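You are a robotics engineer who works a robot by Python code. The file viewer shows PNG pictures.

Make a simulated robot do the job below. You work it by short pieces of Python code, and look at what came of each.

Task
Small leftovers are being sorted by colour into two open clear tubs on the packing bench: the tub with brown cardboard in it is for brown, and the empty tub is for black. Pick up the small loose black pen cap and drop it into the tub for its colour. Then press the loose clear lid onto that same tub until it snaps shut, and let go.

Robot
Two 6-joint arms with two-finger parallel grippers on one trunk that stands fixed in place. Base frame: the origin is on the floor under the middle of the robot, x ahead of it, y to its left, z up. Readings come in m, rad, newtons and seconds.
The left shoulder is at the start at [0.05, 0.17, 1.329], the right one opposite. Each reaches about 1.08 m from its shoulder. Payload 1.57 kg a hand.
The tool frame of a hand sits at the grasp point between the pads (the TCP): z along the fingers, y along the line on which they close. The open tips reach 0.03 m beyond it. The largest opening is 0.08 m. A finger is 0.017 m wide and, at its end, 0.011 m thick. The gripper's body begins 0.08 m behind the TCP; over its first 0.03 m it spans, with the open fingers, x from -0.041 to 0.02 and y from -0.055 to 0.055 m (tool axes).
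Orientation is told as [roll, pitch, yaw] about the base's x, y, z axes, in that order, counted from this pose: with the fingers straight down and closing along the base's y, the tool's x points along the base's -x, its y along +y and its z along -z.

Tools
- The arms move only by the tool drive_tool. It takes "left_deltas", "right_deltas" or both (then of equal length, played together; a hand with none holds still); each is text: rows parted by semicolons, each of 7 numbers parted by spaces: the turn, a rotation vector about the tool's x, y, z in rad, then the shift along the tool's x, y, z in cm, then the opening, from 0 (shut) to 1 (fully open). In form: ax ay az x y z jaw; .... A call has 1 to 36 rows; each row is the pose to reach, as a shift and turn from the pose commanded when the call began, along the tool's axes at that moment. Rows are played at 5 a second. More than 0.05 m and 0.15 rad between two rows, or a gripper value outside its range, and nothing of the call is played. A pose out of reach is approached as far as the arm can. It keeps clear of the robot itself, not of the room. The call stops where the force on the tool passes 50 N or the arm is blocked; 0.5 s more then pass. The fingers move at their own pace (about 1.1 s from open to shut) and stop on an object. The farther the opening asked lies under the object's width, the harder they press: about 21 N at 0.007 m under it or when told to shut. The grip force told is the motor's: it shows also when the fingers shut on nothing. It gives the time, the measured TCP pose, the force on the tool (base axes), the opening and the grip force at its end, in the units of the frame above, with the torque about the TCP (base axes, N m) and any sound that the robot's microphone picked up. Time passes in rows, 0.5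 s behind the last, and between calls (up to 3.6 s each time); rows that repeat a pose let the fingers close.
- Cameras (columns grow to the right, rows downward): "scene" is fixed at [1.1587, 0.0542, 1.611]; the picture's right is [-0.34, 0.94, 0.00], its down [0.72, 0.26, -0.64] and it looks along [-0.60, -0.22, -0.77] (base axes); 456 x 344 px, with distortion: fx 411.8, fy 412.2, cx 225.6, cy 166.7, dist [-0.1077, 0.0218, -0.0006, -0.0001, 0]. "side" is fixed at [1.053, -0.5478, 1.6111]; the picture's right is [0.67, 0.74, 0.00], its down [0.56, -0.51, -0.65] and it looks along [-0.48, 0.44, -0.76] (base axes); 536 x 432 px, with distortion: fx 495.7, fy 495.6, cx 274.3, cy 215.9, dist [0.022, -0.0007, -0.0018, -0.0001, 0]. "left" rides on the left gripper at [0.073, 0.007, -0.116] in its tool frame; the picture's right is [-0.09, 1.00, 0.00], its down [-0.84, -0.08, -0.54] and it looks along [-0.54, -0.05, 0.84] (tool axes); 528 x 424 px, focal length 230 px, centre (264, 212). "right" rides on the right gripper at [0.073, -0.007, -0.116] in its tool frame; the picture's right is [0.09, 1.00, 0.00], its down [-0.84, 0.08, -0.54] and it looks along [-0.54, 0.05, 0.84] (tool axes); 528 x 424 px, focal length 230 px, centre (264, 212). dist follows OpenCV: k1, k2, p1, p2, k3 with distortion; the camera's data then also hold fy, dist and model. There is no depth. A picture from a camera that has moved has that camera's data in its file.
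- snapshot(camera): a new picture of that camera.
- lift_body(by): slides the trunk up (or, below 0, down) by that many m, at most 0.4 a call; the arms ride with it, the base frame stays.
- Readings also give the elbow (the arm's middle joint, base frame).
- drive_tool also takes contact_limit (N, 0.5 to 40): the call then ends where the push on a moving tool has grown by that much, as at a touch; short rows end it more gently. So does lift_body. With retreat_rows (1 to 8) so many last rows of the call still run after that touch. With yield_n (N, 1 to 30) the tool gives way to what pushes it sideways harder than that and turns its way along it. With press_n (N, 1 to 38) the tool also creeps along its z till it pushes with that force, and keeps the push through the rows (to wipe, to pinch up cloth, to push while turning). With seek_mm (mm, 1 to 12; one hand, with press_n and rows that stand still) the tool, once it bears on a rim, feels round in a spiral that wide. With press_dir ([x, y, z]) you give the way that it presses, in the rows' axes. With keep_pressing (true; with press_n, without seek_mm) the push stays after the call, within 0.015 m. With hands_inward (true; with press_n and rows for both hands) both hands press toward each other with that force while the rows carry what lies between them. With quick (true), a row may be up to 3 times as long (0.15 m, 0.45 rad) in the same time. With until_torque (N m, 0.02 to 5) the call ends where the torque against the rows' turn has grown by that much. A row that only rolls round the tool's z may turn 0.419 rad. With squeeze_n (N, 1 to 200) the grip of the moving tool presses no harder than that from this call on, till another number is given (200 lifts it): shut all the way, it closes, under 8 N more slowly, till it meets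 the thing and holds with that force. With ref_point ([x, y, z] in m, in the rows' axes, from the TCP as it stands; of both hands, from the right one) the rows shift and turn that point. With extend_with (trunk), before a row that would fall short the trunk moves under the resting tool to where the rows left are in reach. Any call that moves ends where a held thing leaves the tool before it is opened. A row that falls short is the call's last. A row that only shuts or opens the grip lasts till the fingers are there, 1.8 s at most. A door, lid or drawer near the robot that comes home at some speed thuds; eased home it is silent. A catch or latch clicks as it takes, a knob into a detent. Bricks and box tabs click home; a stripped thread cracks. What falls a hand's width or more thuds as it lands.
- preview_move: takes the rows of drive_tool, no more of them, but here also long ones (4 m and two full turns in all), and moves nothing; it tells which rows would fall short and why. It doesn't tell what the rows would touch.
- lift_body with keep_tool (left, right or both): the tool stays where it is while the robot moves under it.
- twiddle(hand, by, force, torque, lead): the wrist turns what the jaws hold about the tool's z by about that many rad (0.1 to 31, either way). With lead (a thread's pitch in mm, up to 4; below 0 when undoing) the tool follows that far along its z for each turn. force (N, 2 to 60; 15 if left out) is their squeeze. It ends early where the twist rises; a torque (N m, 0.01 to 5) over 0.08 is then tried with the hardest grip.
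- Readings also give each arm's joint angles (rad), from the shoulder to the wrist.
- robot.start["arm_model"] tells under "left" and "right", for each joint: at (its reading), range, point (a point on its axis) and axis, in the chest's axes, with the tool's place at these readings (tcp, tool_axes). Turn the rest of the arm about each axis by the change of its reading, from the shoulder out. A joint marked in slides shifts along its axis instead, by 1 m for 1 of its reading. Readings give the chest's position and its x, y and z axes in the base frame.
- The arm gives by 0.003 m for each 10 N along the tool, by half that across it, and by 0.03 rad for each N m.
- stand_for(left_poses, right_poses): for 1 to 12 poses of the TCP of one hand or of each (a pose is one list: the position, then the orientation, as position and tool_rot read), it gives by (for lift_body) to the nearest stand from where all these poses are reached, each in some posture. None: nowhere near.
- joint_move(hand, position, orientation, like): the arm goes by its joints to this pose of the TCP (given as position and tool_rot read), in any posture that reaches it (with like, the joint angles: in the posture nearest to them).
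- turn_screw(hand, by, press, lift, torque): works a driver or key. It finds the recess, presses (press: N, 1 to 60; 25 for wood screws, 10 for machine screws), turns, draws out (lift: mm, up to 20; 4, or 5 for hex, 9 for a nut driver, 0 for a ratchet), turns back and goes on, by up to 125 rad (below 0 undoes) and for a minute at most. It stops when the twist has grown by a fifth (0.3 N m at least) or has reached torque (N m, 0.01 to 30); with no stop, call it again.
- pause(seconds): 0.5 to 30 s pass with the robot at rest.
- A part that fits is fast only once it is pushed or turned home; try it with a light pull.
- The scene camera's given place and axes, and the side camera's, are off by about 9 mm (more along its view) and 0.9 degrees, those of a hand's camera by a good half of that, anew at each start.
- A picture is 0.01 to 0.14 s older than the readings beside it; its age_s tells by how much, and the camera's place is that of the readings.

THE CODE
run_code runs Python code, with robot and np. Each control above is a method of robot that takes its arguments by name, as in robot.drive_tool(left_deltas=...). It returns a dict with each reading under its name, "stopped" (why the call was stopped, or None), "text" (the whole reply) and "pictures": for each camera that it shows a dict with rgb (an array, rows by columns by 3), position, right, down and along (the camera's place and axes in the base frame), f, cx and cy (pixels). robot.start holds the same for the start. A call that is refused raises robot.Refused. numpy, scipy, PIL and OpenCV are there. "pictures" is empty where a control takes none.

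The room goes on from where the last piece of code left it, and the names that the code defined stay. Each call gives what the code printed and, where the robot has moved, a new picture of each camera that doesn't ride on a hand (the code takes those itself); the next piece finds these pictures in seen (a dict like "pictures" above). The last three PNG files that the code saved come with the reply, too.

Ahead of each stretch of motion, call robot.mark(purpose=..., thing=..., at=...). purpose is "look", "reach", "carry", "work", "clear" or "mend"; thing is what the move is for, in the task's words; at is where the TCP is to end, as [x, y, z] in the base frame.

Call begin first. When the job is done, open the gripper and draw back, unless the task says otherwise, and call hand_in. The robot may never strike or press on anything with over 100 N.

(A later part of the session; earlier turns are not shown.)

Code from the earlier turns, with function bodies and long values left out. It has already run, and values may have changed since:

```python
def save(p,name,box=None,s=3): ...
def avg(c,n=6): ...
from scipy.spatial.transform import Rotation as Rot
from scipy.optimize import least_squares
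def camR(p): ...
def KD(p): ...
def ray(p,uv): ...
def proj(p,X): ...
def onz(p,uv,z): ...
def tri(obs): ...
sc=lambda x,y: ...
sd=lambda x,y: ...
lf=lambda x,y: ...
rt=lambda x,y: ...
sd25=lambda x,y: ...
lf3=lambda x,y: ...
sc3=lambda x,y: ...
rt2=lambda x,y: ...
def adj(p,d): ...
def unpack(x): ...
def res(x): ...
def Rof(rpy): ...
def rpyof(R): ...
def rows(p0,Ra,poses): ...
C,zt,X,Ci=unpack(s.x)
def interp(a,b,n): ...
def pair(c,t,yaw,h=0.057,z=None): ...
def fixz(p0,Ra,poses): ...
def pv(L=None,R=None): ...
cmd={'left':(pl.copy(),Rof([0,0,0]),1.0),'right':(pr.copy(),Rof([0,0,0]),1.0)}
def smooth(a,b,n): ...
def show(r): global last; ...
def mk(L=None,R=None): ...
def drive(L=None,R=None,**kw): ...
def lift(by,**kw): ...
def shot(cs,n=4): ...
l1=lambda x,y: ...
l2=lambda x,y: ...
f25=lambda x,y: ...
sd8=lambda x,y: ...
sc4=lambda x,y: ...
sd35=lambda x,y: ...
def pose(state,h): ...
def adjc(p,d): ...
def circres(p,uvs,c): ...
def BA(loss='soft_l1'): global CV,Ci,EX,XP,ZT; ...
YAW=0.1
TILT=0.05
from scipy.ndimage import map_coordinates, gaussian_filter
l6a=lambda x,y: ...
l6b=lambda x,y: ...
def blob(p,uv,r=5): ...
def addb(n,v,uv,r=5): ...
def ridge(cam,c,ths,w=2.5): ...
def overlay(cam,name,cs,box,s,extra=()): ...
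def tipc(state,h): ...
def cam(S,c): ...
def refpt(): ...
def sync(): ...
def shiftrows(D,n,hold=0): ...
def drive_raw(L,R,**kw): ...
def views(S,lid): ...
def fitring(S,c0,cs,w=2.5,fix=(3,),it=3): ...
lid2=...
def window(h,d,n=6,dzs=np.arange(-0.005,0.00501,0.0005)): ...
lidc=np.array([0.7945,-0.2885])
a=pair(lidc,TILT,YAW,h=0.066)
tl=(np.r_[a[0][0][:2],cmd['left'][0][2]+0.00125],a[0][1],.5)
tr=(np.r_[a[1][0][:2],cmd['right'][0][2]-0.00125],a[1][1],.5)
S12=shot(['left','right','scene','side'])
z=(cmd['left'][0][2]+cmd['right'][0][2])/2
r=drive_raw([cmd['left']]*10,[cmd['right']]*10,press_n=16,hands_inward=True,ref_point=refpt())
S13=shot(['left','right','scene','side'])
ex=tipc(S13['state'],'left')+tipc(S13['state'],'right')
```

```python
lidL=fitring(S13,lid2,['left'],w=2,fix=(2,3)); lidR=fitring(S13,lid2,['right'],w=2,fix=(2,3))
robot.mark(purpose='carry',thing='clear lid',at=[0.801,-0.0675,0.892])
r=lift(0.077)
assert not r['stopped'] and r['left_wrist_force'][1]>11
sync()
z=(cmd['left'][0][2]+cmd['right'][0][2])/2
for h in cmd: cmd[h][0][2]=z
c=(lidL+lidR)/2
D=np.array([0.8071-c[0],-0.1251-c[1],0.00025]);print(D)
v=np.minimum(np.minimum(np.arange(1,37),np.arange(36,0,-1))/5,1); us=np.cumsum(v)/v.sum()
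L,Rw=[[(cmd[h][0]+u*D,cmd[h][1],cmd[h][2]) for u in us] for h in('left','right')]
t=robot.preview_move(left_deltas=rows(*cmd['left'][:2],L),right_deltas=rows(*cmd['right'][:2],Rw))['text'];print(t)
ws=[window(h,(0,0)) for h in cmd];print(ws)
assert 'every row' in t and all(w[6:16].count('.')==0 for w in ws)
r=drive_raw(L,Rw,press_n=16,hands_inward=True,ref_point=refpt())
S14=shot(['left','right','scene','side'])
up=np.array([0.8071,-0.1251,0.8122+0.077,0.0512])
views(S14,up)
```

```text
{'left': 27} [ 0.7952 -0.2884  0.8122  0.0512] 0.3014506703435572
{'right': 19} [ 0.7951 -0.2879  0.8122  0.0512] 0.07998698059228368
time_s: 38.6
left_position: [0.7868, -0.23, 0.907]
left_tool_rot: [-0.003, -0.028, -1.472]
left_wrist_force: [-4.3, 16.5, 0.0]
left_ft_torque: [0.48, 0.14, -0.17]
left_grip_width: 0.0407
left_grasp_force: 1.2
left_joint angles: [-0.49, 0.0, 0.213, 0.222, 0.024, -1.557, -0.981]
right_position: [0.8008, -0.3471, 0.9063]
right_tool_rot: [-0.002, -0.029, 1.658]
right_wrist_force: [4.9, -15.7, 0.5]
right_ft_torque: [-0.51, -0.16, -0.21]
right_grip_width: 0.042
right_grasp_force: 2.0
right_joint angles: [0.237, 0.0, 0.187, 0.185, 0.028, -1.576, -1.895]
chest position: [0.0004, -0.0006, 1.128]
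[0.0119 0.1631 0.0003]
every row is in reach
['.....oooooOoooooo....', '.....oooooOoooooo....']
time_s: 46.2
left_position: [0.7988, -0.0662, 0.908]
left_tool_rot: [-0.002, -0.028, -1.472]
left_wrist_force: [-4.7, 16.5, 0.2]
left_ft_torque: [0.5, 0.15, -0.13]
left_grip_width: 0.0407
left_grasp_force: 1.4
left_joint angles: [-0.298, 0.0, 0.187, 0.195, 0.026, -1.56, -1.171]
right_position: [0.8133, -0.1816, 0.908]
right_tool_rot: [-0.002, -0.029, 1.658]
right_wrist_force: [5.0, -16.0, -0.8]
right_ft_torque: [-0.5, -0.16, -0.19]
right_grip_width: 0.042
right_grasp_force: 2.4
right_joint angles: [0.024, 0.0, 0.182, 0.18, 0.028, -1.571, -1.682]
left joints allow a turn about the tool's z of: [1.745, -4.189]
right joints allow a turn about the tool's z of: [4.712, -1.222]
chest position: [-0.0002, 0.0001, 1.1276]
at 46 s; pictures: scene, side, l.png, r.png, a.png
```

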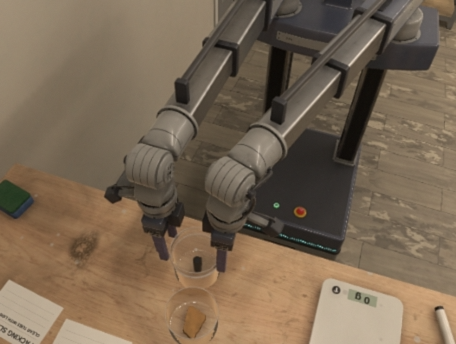

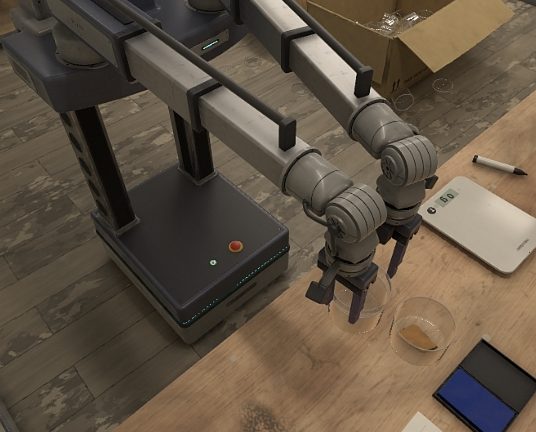

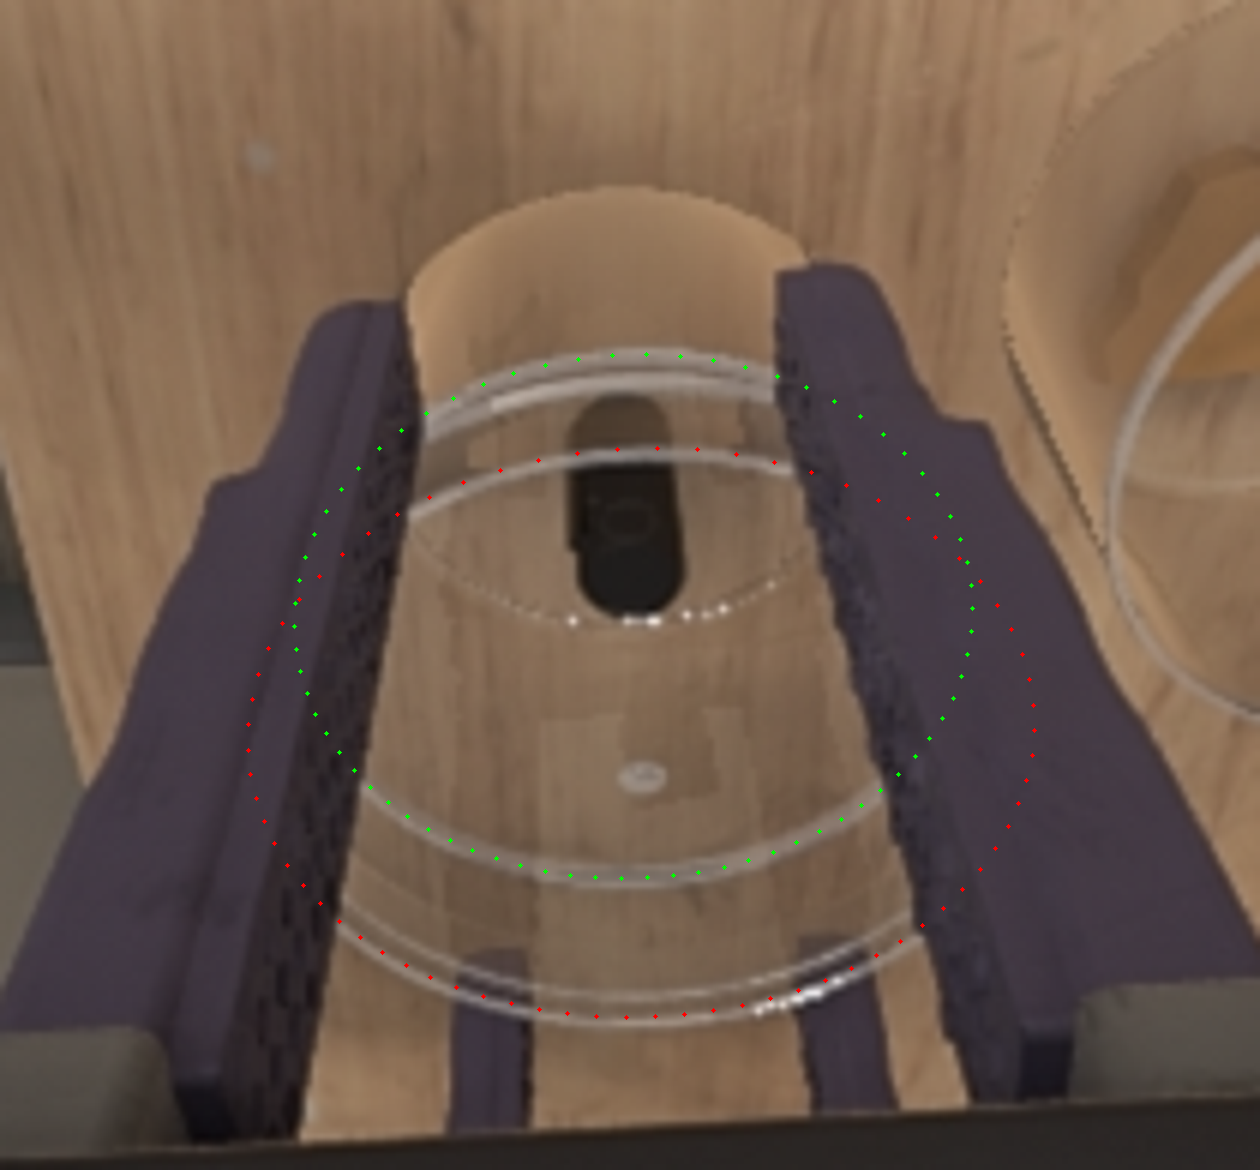

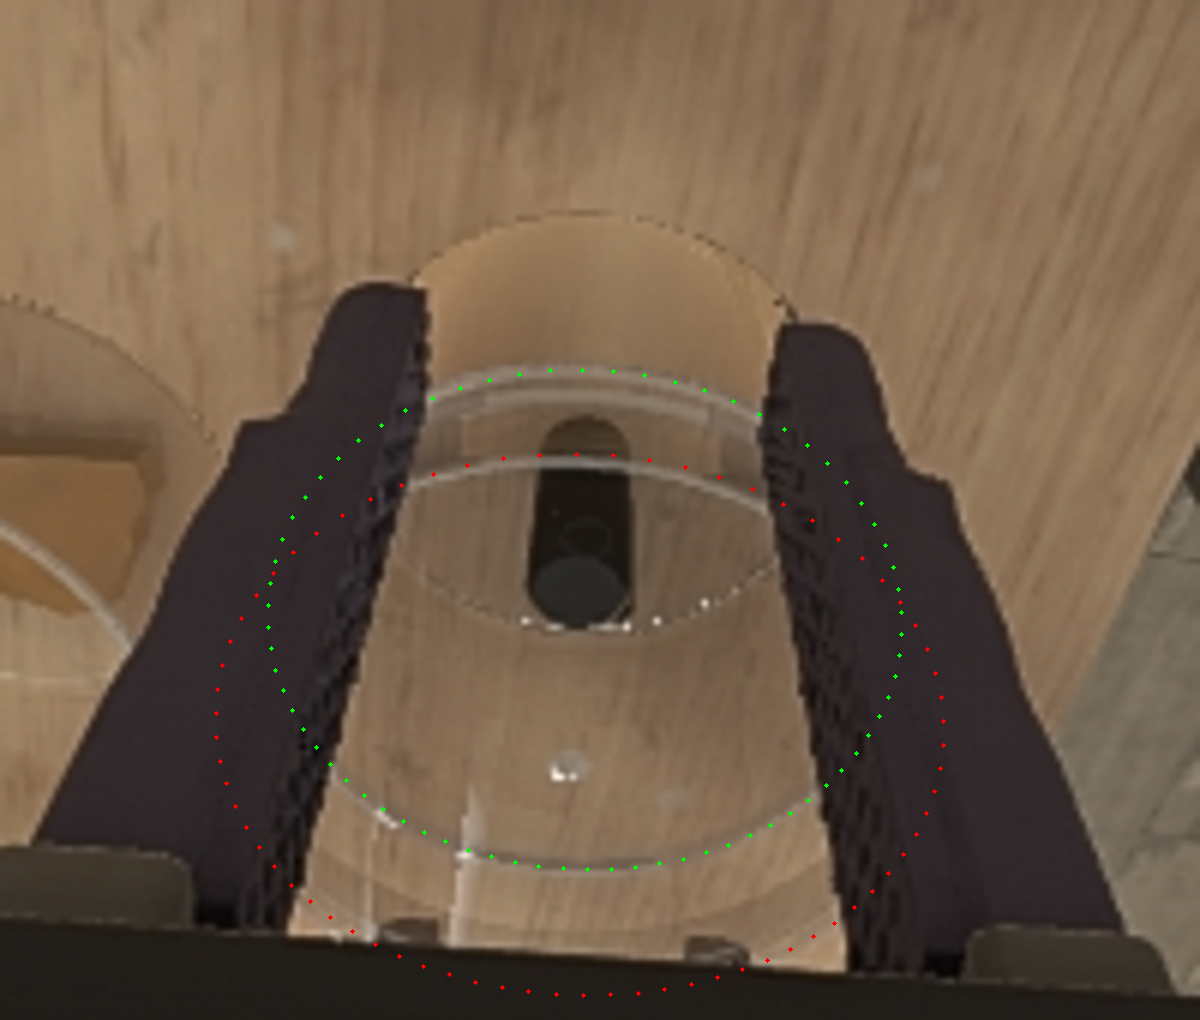

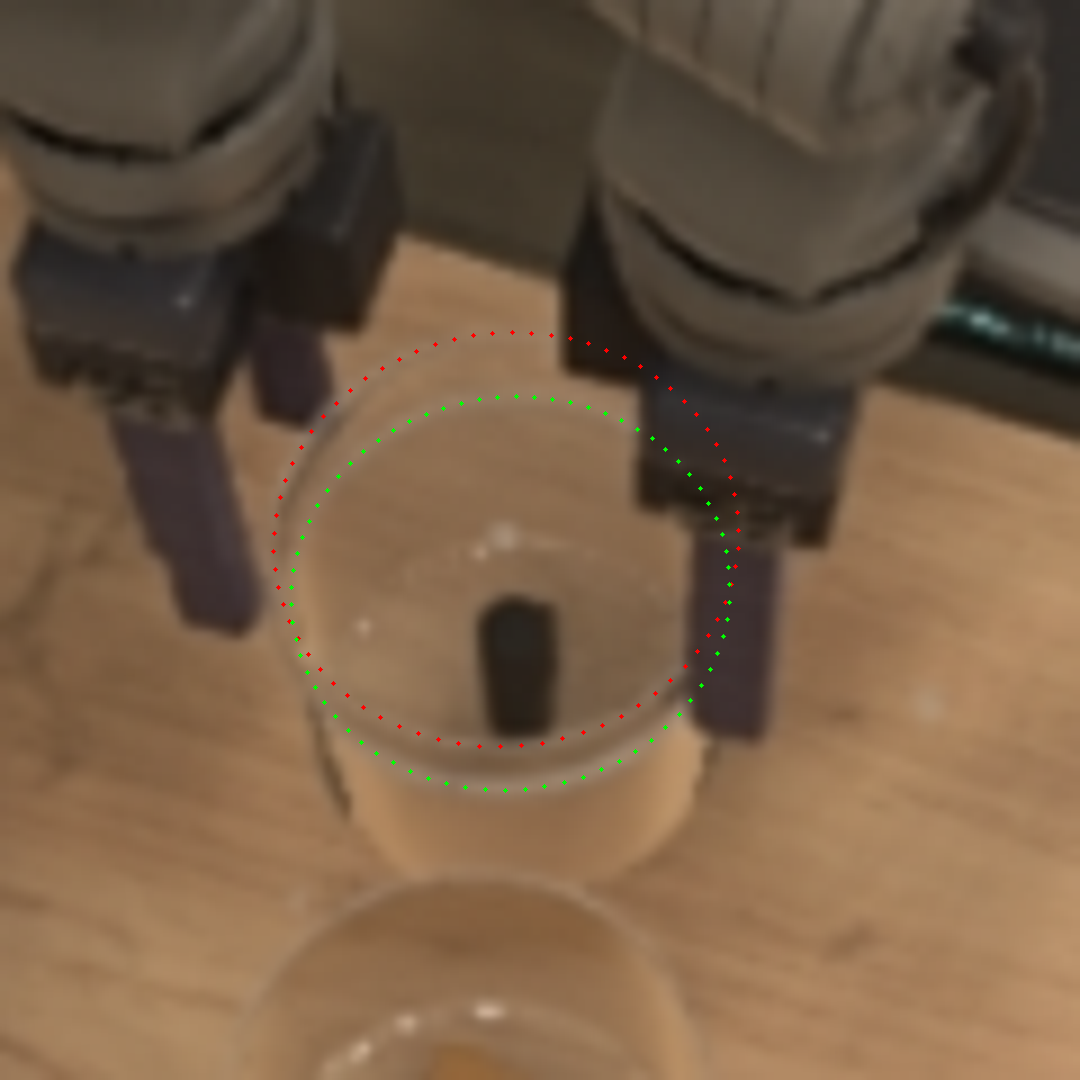

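```python
for c_ in ['left','right']:
    t_=fitring(S14,Ci['tubnew'],[c_],w=1.3,fix=(2,3)); l_=fitring(S14,up,[c_],w=1.5,fix=(2,3))
    uv=blob(S14[c_],proj(cam(S14,c_),[l_[0],l_[1],up[2]-0.001])[0],7)
    print(c_,'ring off',(l_-t_)[:2]*1000,'dot off',(onz(cam(S14,c_),uv,up[2]-0.0012)[0][:2]-t_[:2])*1000)
fitring(S14,up,['left','right'],w=1.5,fix=(3,))
save(S14['side'],'a.png',(300,240,420,360),9)
```

```text
{'left': 32} [ 0.8067 -0.1253  0.8638  0.0494] 0.25575436100345983
{'left': 27} [ 0.8071 -0.1262  0.8892  0.0512] 0.30312150741447724
left ring off [ 0.3779 -0.8925] dot off [ 0.8372 -1.1908]
{'right': 28} [ 0.8081 -0.1245  0.8638  0.0494] 0.5006061671113338
{'right': 17} [ 0.8087 -0.1235  0.8892  0.0512] 0.17426865016060933
right ring off [0.617  0.9612] dot off [1.3327 3.1373]
{'left': 26, 'right': 16} [ 0.8079 -0.1247  0.8908  0.0512] 0.16020666425945157
at 46 s; pictures: a.png
```

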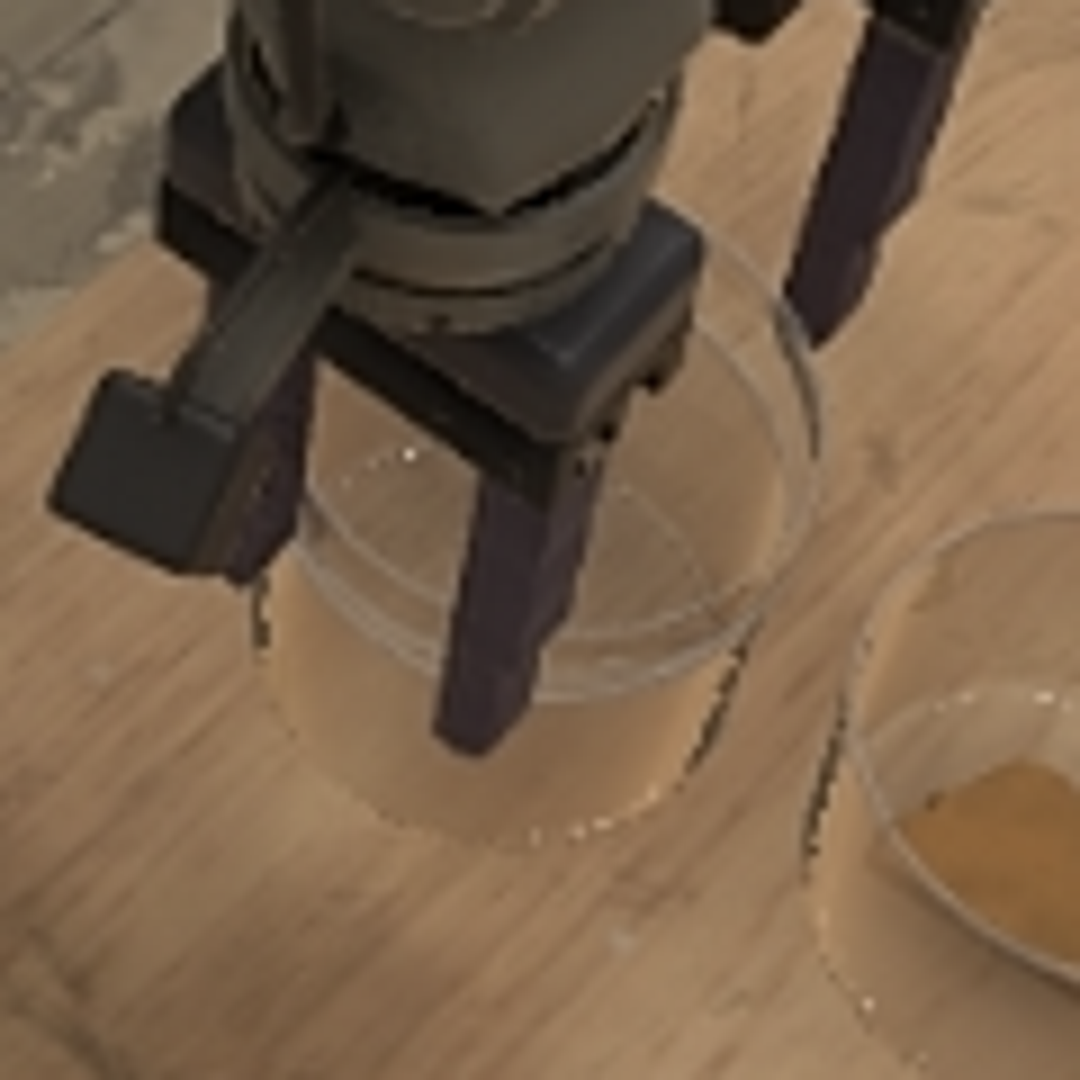

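```python
robot.mark(purpose='carry',thing='clear lid',at=[0.80,-0.067,0.886])
r=lift(-0.024,contact_limit=4)
sync()
S15=shot(['left','right','scene','side'])
dz=np.mean([S15[h]['position'][2]-S14[h]['position'][2] for h in('left','right')]);print(dz)
up2=np.array([0.8076,-0.1249,0.8903+dz,0.0512])
views(S15,up2)
```

```text
time_s: 47.8
left_position: [0.7988, -0.066, 0.896]
left_tool_rot: [-0.004, -0.024, -1.47]
left_wrist_force: [-0.5, 2.2, 0.5]
left_ft_torque: [0.08, 0.03, -0.02]
left_grip_width: 0.0402
left_grasp_force: 0.3
left_joint angles: [-0.298, 0.0, 0.188, 0.195, 0.023, -1.564, -1.171]
right_position: [0.813, -0.1825, 0.896]
right_tool_rot: [-0.007, -0.022, 1.656]
right_wrist_force: [0.7, -0.8, -0.8]
right_ft_torque: [-0.05, -0.04, -0.01]
right_grip_width: 0.0411
right_grasp_force: 0.0
right_joint angles: [0.023, 0.0, 0.182, 0.18, 0.023, -1.566, -1.681]
chest position: [0.0011, 0.0001, 1.1163]
stopped: the force on the tool changed by as much as was asked; the commanded pose is now the measured one
-0.011399999999999966
at 48 s; pictures: scene, side, l.png, r.png, a.png
```

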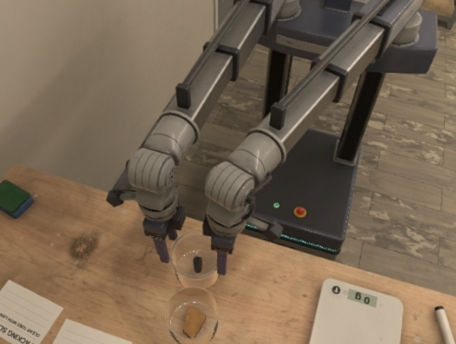

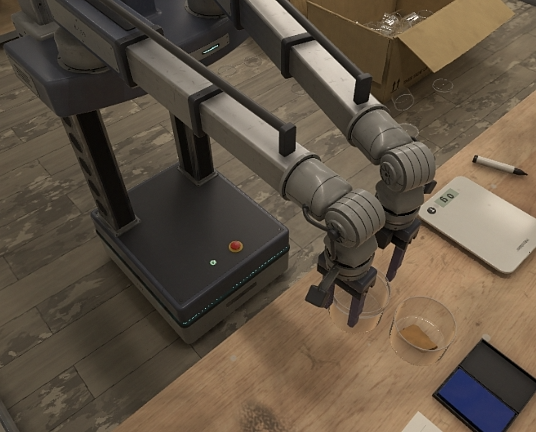

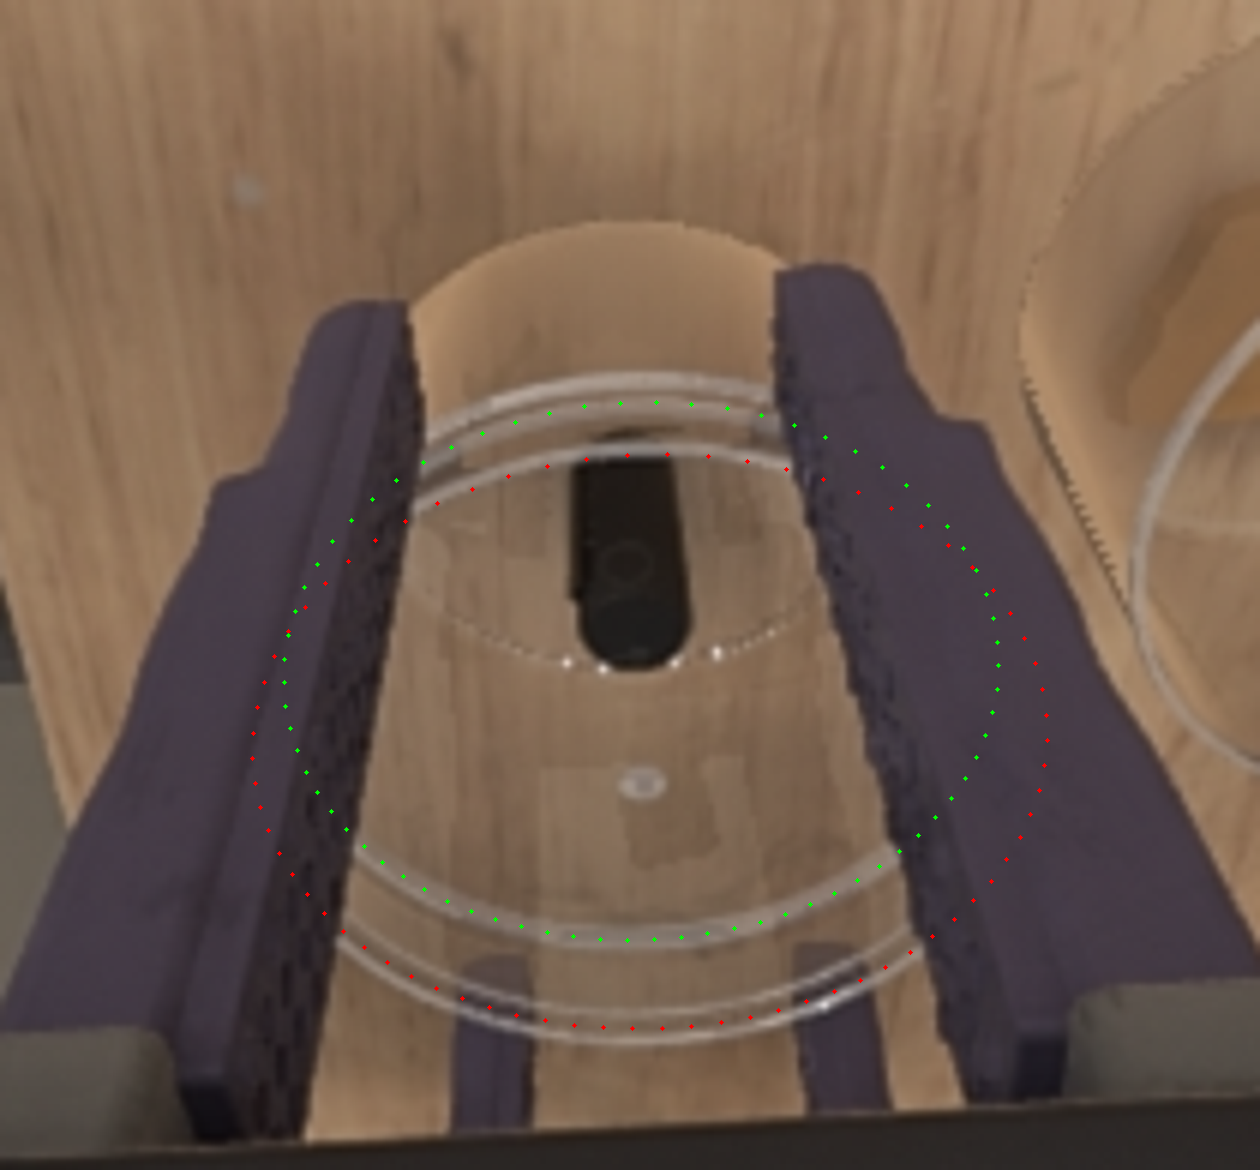

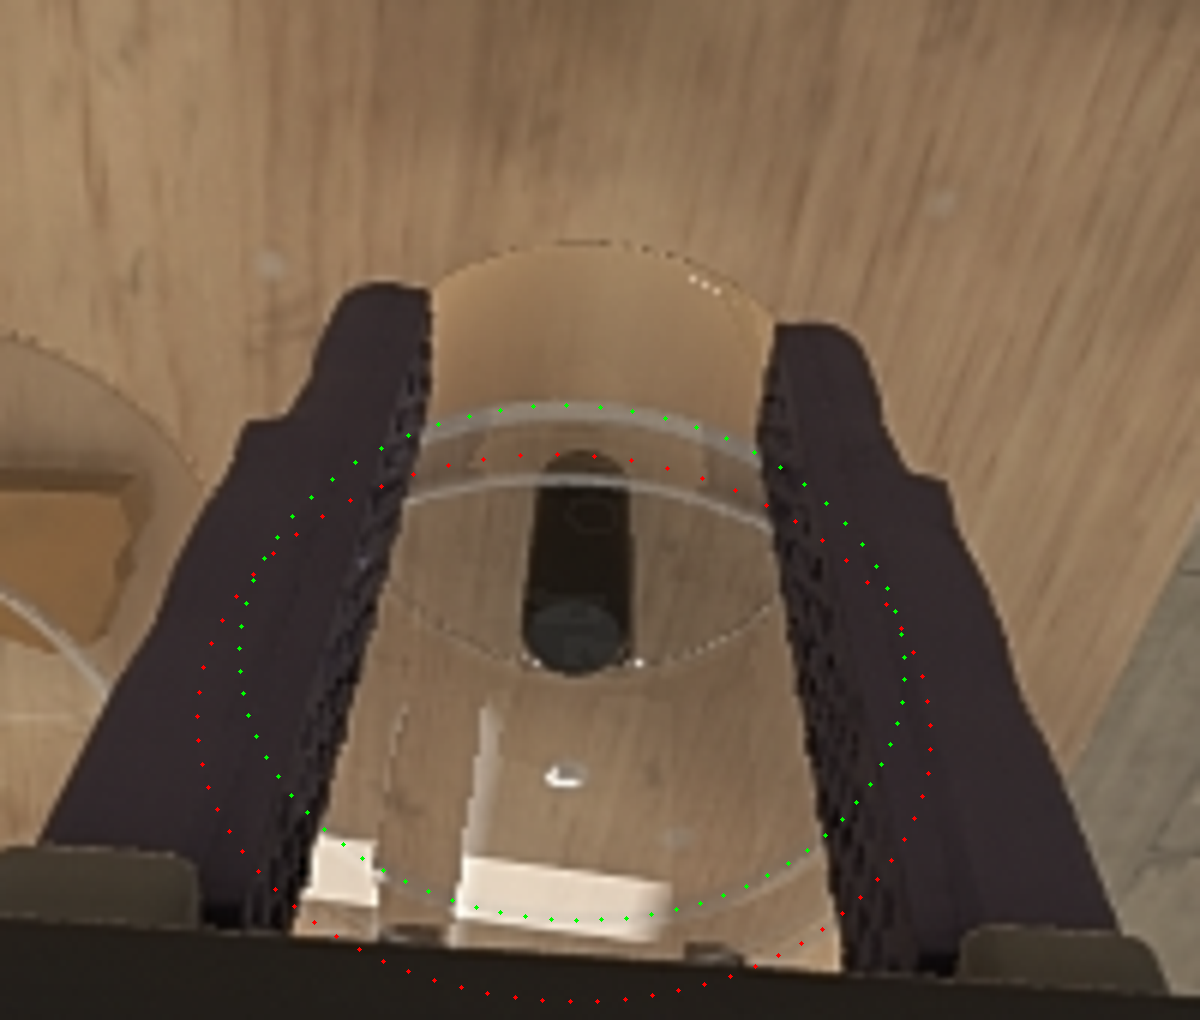

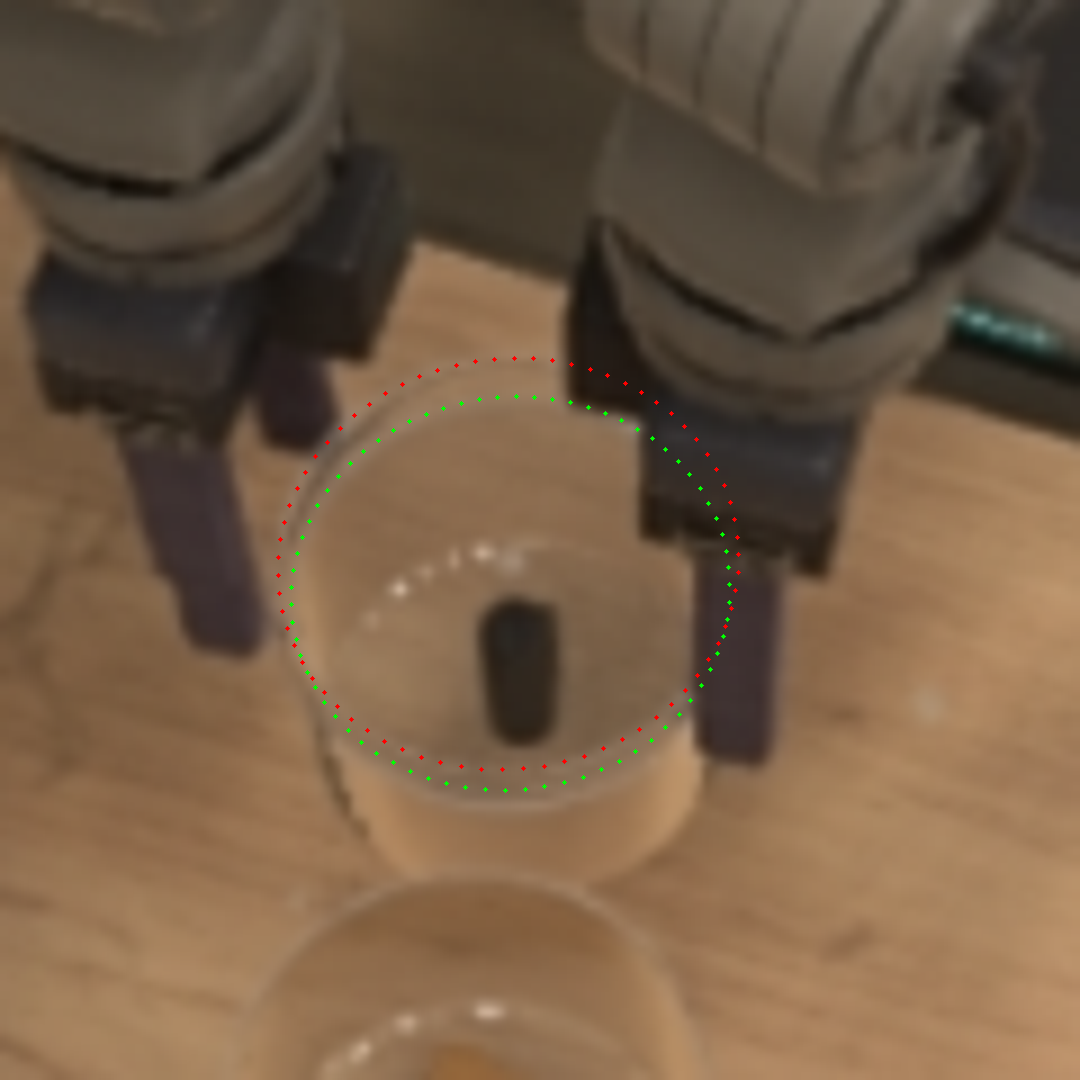

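```python
def ring3(c,tilt,r,th,dz=0):
    R=Rot.from_rotvec([tilt[0],tilt[1],0]).as_matrix()
    return np.array(c)+np.c_[r*np.cos(th),r*np.sin(th),np.full_like(th,dz)]@R.T
def ridge3(cm,f3,ths,w=2.5,thr=8):
    g=cm['rgb'].astype(float); G=g[...,2]
    U=proj(cm,f3(ths));T=proj(cm,f3(ths+1e-3))-U;T/=np.linalg.norm(T,axis=1,keepdims=True);N=np.c_[-T[:,1],T[:,0]]
    out=[];ss=np.arange(-w-2,w+2.01,.25)
    for u,t,n in zip(U,T,N):
        Q=u[None,None]+ss[:,None,None]*n+np.arange(-2,2.1,.5)[None,:,None]*t-0.5
        pr_=map_coordinates(G,[Q[...,1],Q[...,0]],order=1).mean(1)
        if map_coordinates(g[...,0]-g[...,2],[Q[...,1],Q[...,0]],order=1).min()<12: continue
        pr2=pr_-np.linspace(pr_[0],pr_[-1],len(pr_)); i=np.argmax(pr2*(abs(ss)<=w))
        if pr2[i]<thr: continue
        W=np.clip(pr2-0.5*pr2[i],0,None)*(abs(ss-ss[i])<2); out.append(u+n*(W*ss).sum()/W.sum())
    return np.array(out)
TH=np.linspace(0,2*np.pi,1441)
def res3(cm,f3,uvs):
    U=proj(cm,f3(TH));i=np.argmin(((U[None,:-1]-uvs[:,None])**2).sum(2),1);T=U[i+1]-U[i];T/=np.linalg.norm(T,axis=1,keepdims=True);e=uvs-U[i]
    return T[:,0]*e[:,1]-T[:,1]*e[:,0]
save(S15['left'],'l.png',(215,180,335,315),9)
save(S15['right'],'r.png',(200,175,310,290),10)
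save(S15['side'],'a.png',(315,255,405,345),12)
```

```text
at 48 s; pictures: l.png, r.png, a.png
```

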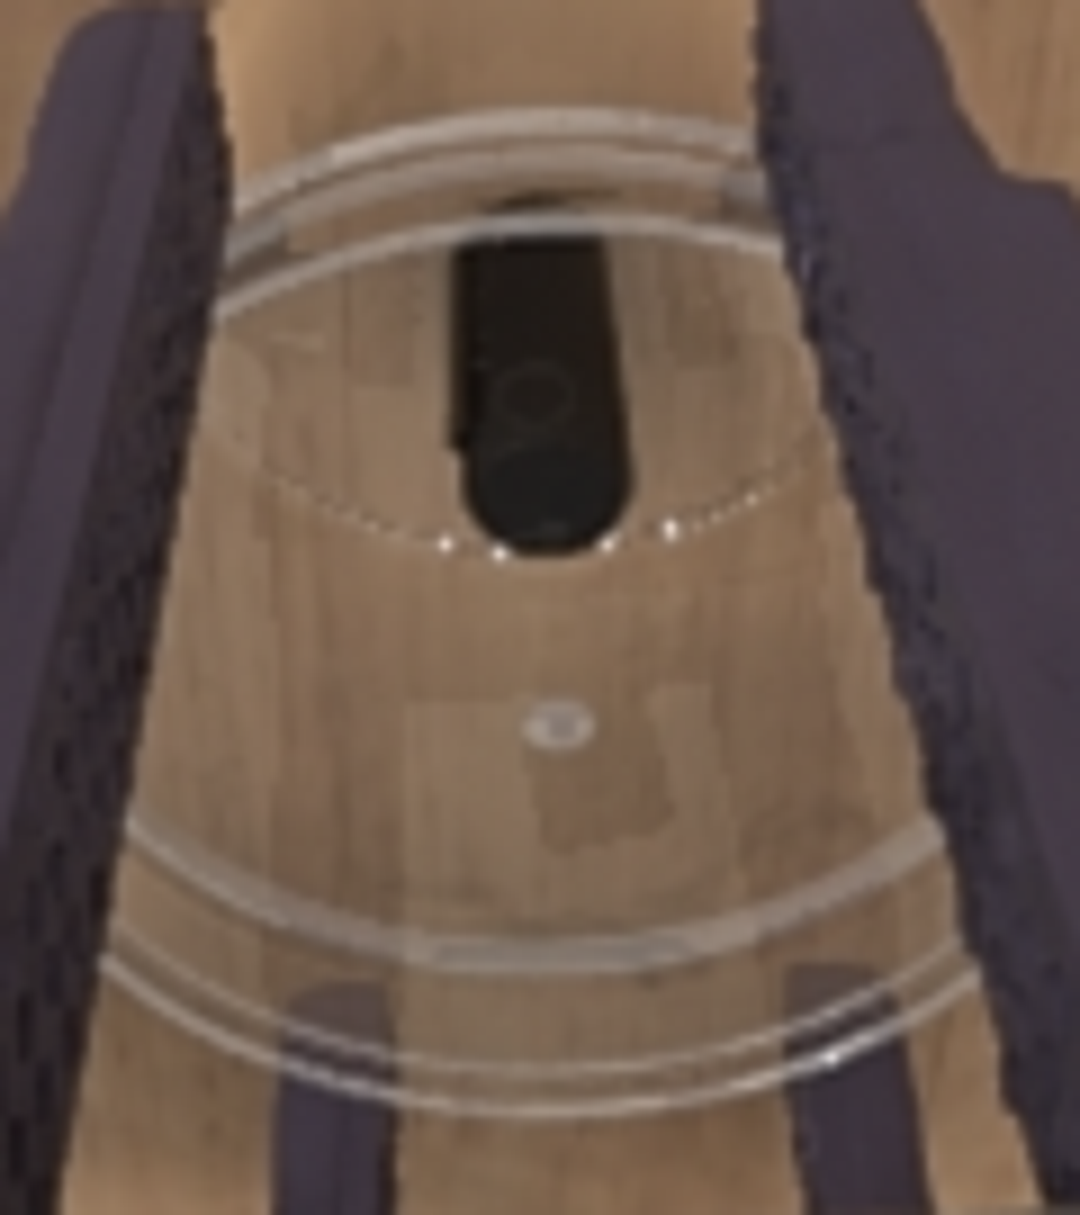

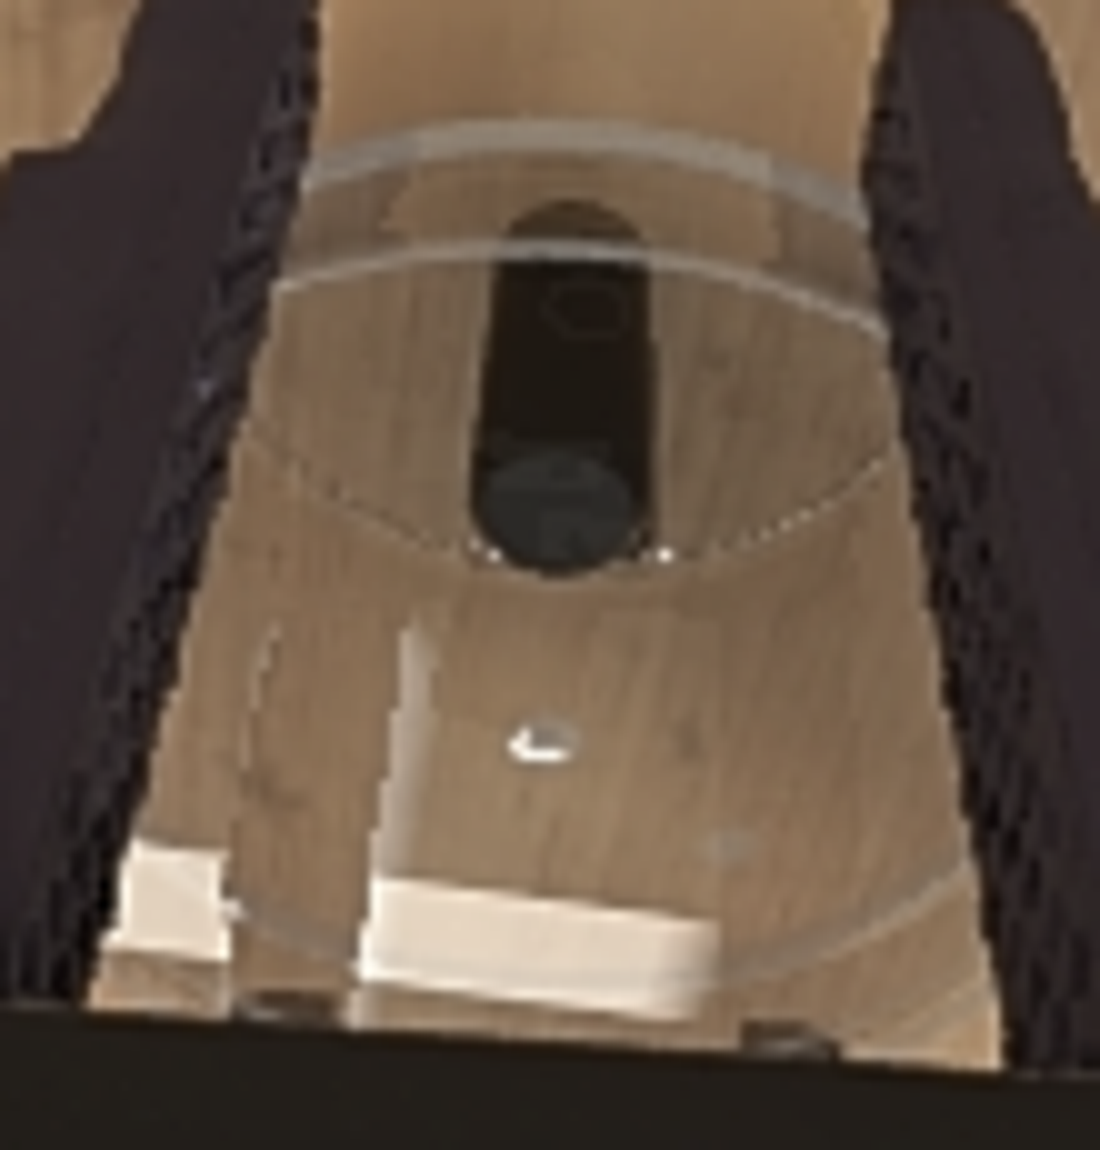

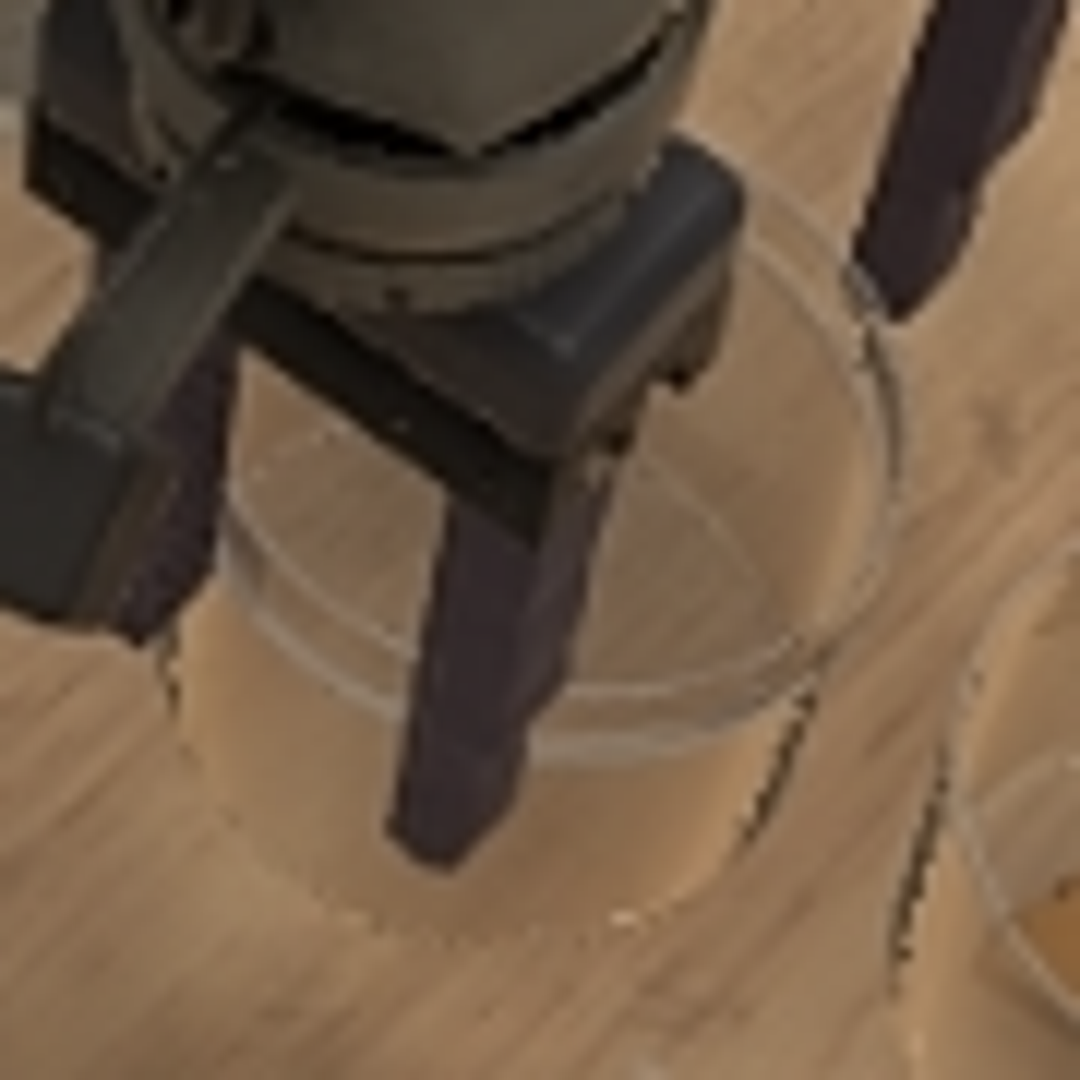

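```python
def relfit(S,x0,cs=('left','right','side','scene'),tub=None,w0=2.5,dots={}):
    tub=Ci['tubnew'] if tub is None else tub
    ths=np.linspace(0,2*np.pi,90,endpoint=False); CM={}
    for n in cs:
        cm=cam(S,n)
        if n in('left','right'):
            sel=ths[(np.sin(ths)<0) if n=='left' else (np.sin(ths)>0)]
            O=ridge3(cm,lambda t:ring3(tub[:3],[0,0],tub[3],t),sel,w=2,thr=6)
            s=least_squares(lambda d:res3(cm,lambda t:ring3(tub[:3]+[d[0],d[1],0],[0,0],tub[3],t),O),[0,0],x_scale=.001,loss='cauchy',f_scale=.5,diff_step=None)
            print(n,'tub offset mm',s.x*1000,len(O)); cm=dict(cm); cm['position']=cm['position']-[s.x[0],s.x[1],0]
        CM[n]=cm
    x=np.array(x0,float)
    for k in range(3):
        O={n:ridge3(CM[n],lambda t:ring3(x[:3],x[3:],0.0512,t),ths,w=(w0 if k==0 else 1.2)*(1 if n in('left','right') else .6)) for n in cs}
        f=lambda x:np.concatenate([res3(CM[n],lambda t:ring3(x[:3],x[3:],0.0512,t),O[n]) for n in cs if len(O[n])]+[2*(proj(CM[n],x[:3]-[0,0,.0012])[0]-uv) for n,uv in dots.items()])
        s=least_squares(f,x,x_scale=[.001]*3+[.02]*2,loss='cauchy',f_scale=.5); x=s.x
    print({n:len(O[n]) for n in cs},'off mm',(x[:3]-tub[:3])*1000,'tilt',x[3:],np.median(abs(s.fun)))
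    return x,CM
x14,_=relfit(S14,[0.8076,-0.1249,0.890,0,0])
x15,CM=relfit(S15,[0.8076,-0.1249,0.879,-0.05,0],dots={'left':np.array([215+560/9,180+725/9]),'right':np.array([200+54.3,175+74.2])})
def ov3(cm,name,x,box,s):
    t=np.linspace(0,2*np.pi,72,endpoint=False)
    overlay(cm,name,[(Ci['tubnew'],(0,255,0))],box,s,list(ring3(x[:3],x[3:],0.0512,t)))
ov3(CM['left'],'l.png',x15,(215,180,335,315),8);ov3(CM['right'],'r.png',x15,(200,175,310,290),8);ov3(CM['side'],'a.png',x15,(315,255,405,345),10)
```

```text
left tub offset mm [-0.4604 -0.4009] 26
right tub offset mm [0.5059 1.7391] 24
{'left': 26, 'right': 14, 'side': 30, 'scene': 29} off mm [ 0.5177 -0.225  26.0175] tilt [-0.0002 -0.0039] 0.19002047882897816
left tub offset mm [-0.9314 -0.2132] 26
right tub offset mm [-1.1064  1.9178] 26
{'left': 26, 'right': 11, 'side': 28, 'scene': 22} off mm [ 0.6911  0.8081 15.9362] tilt [-0.0268 -0.001 ] 0.19702904518321246
at 48 s; pictures: l.png, r.png, a.png
```

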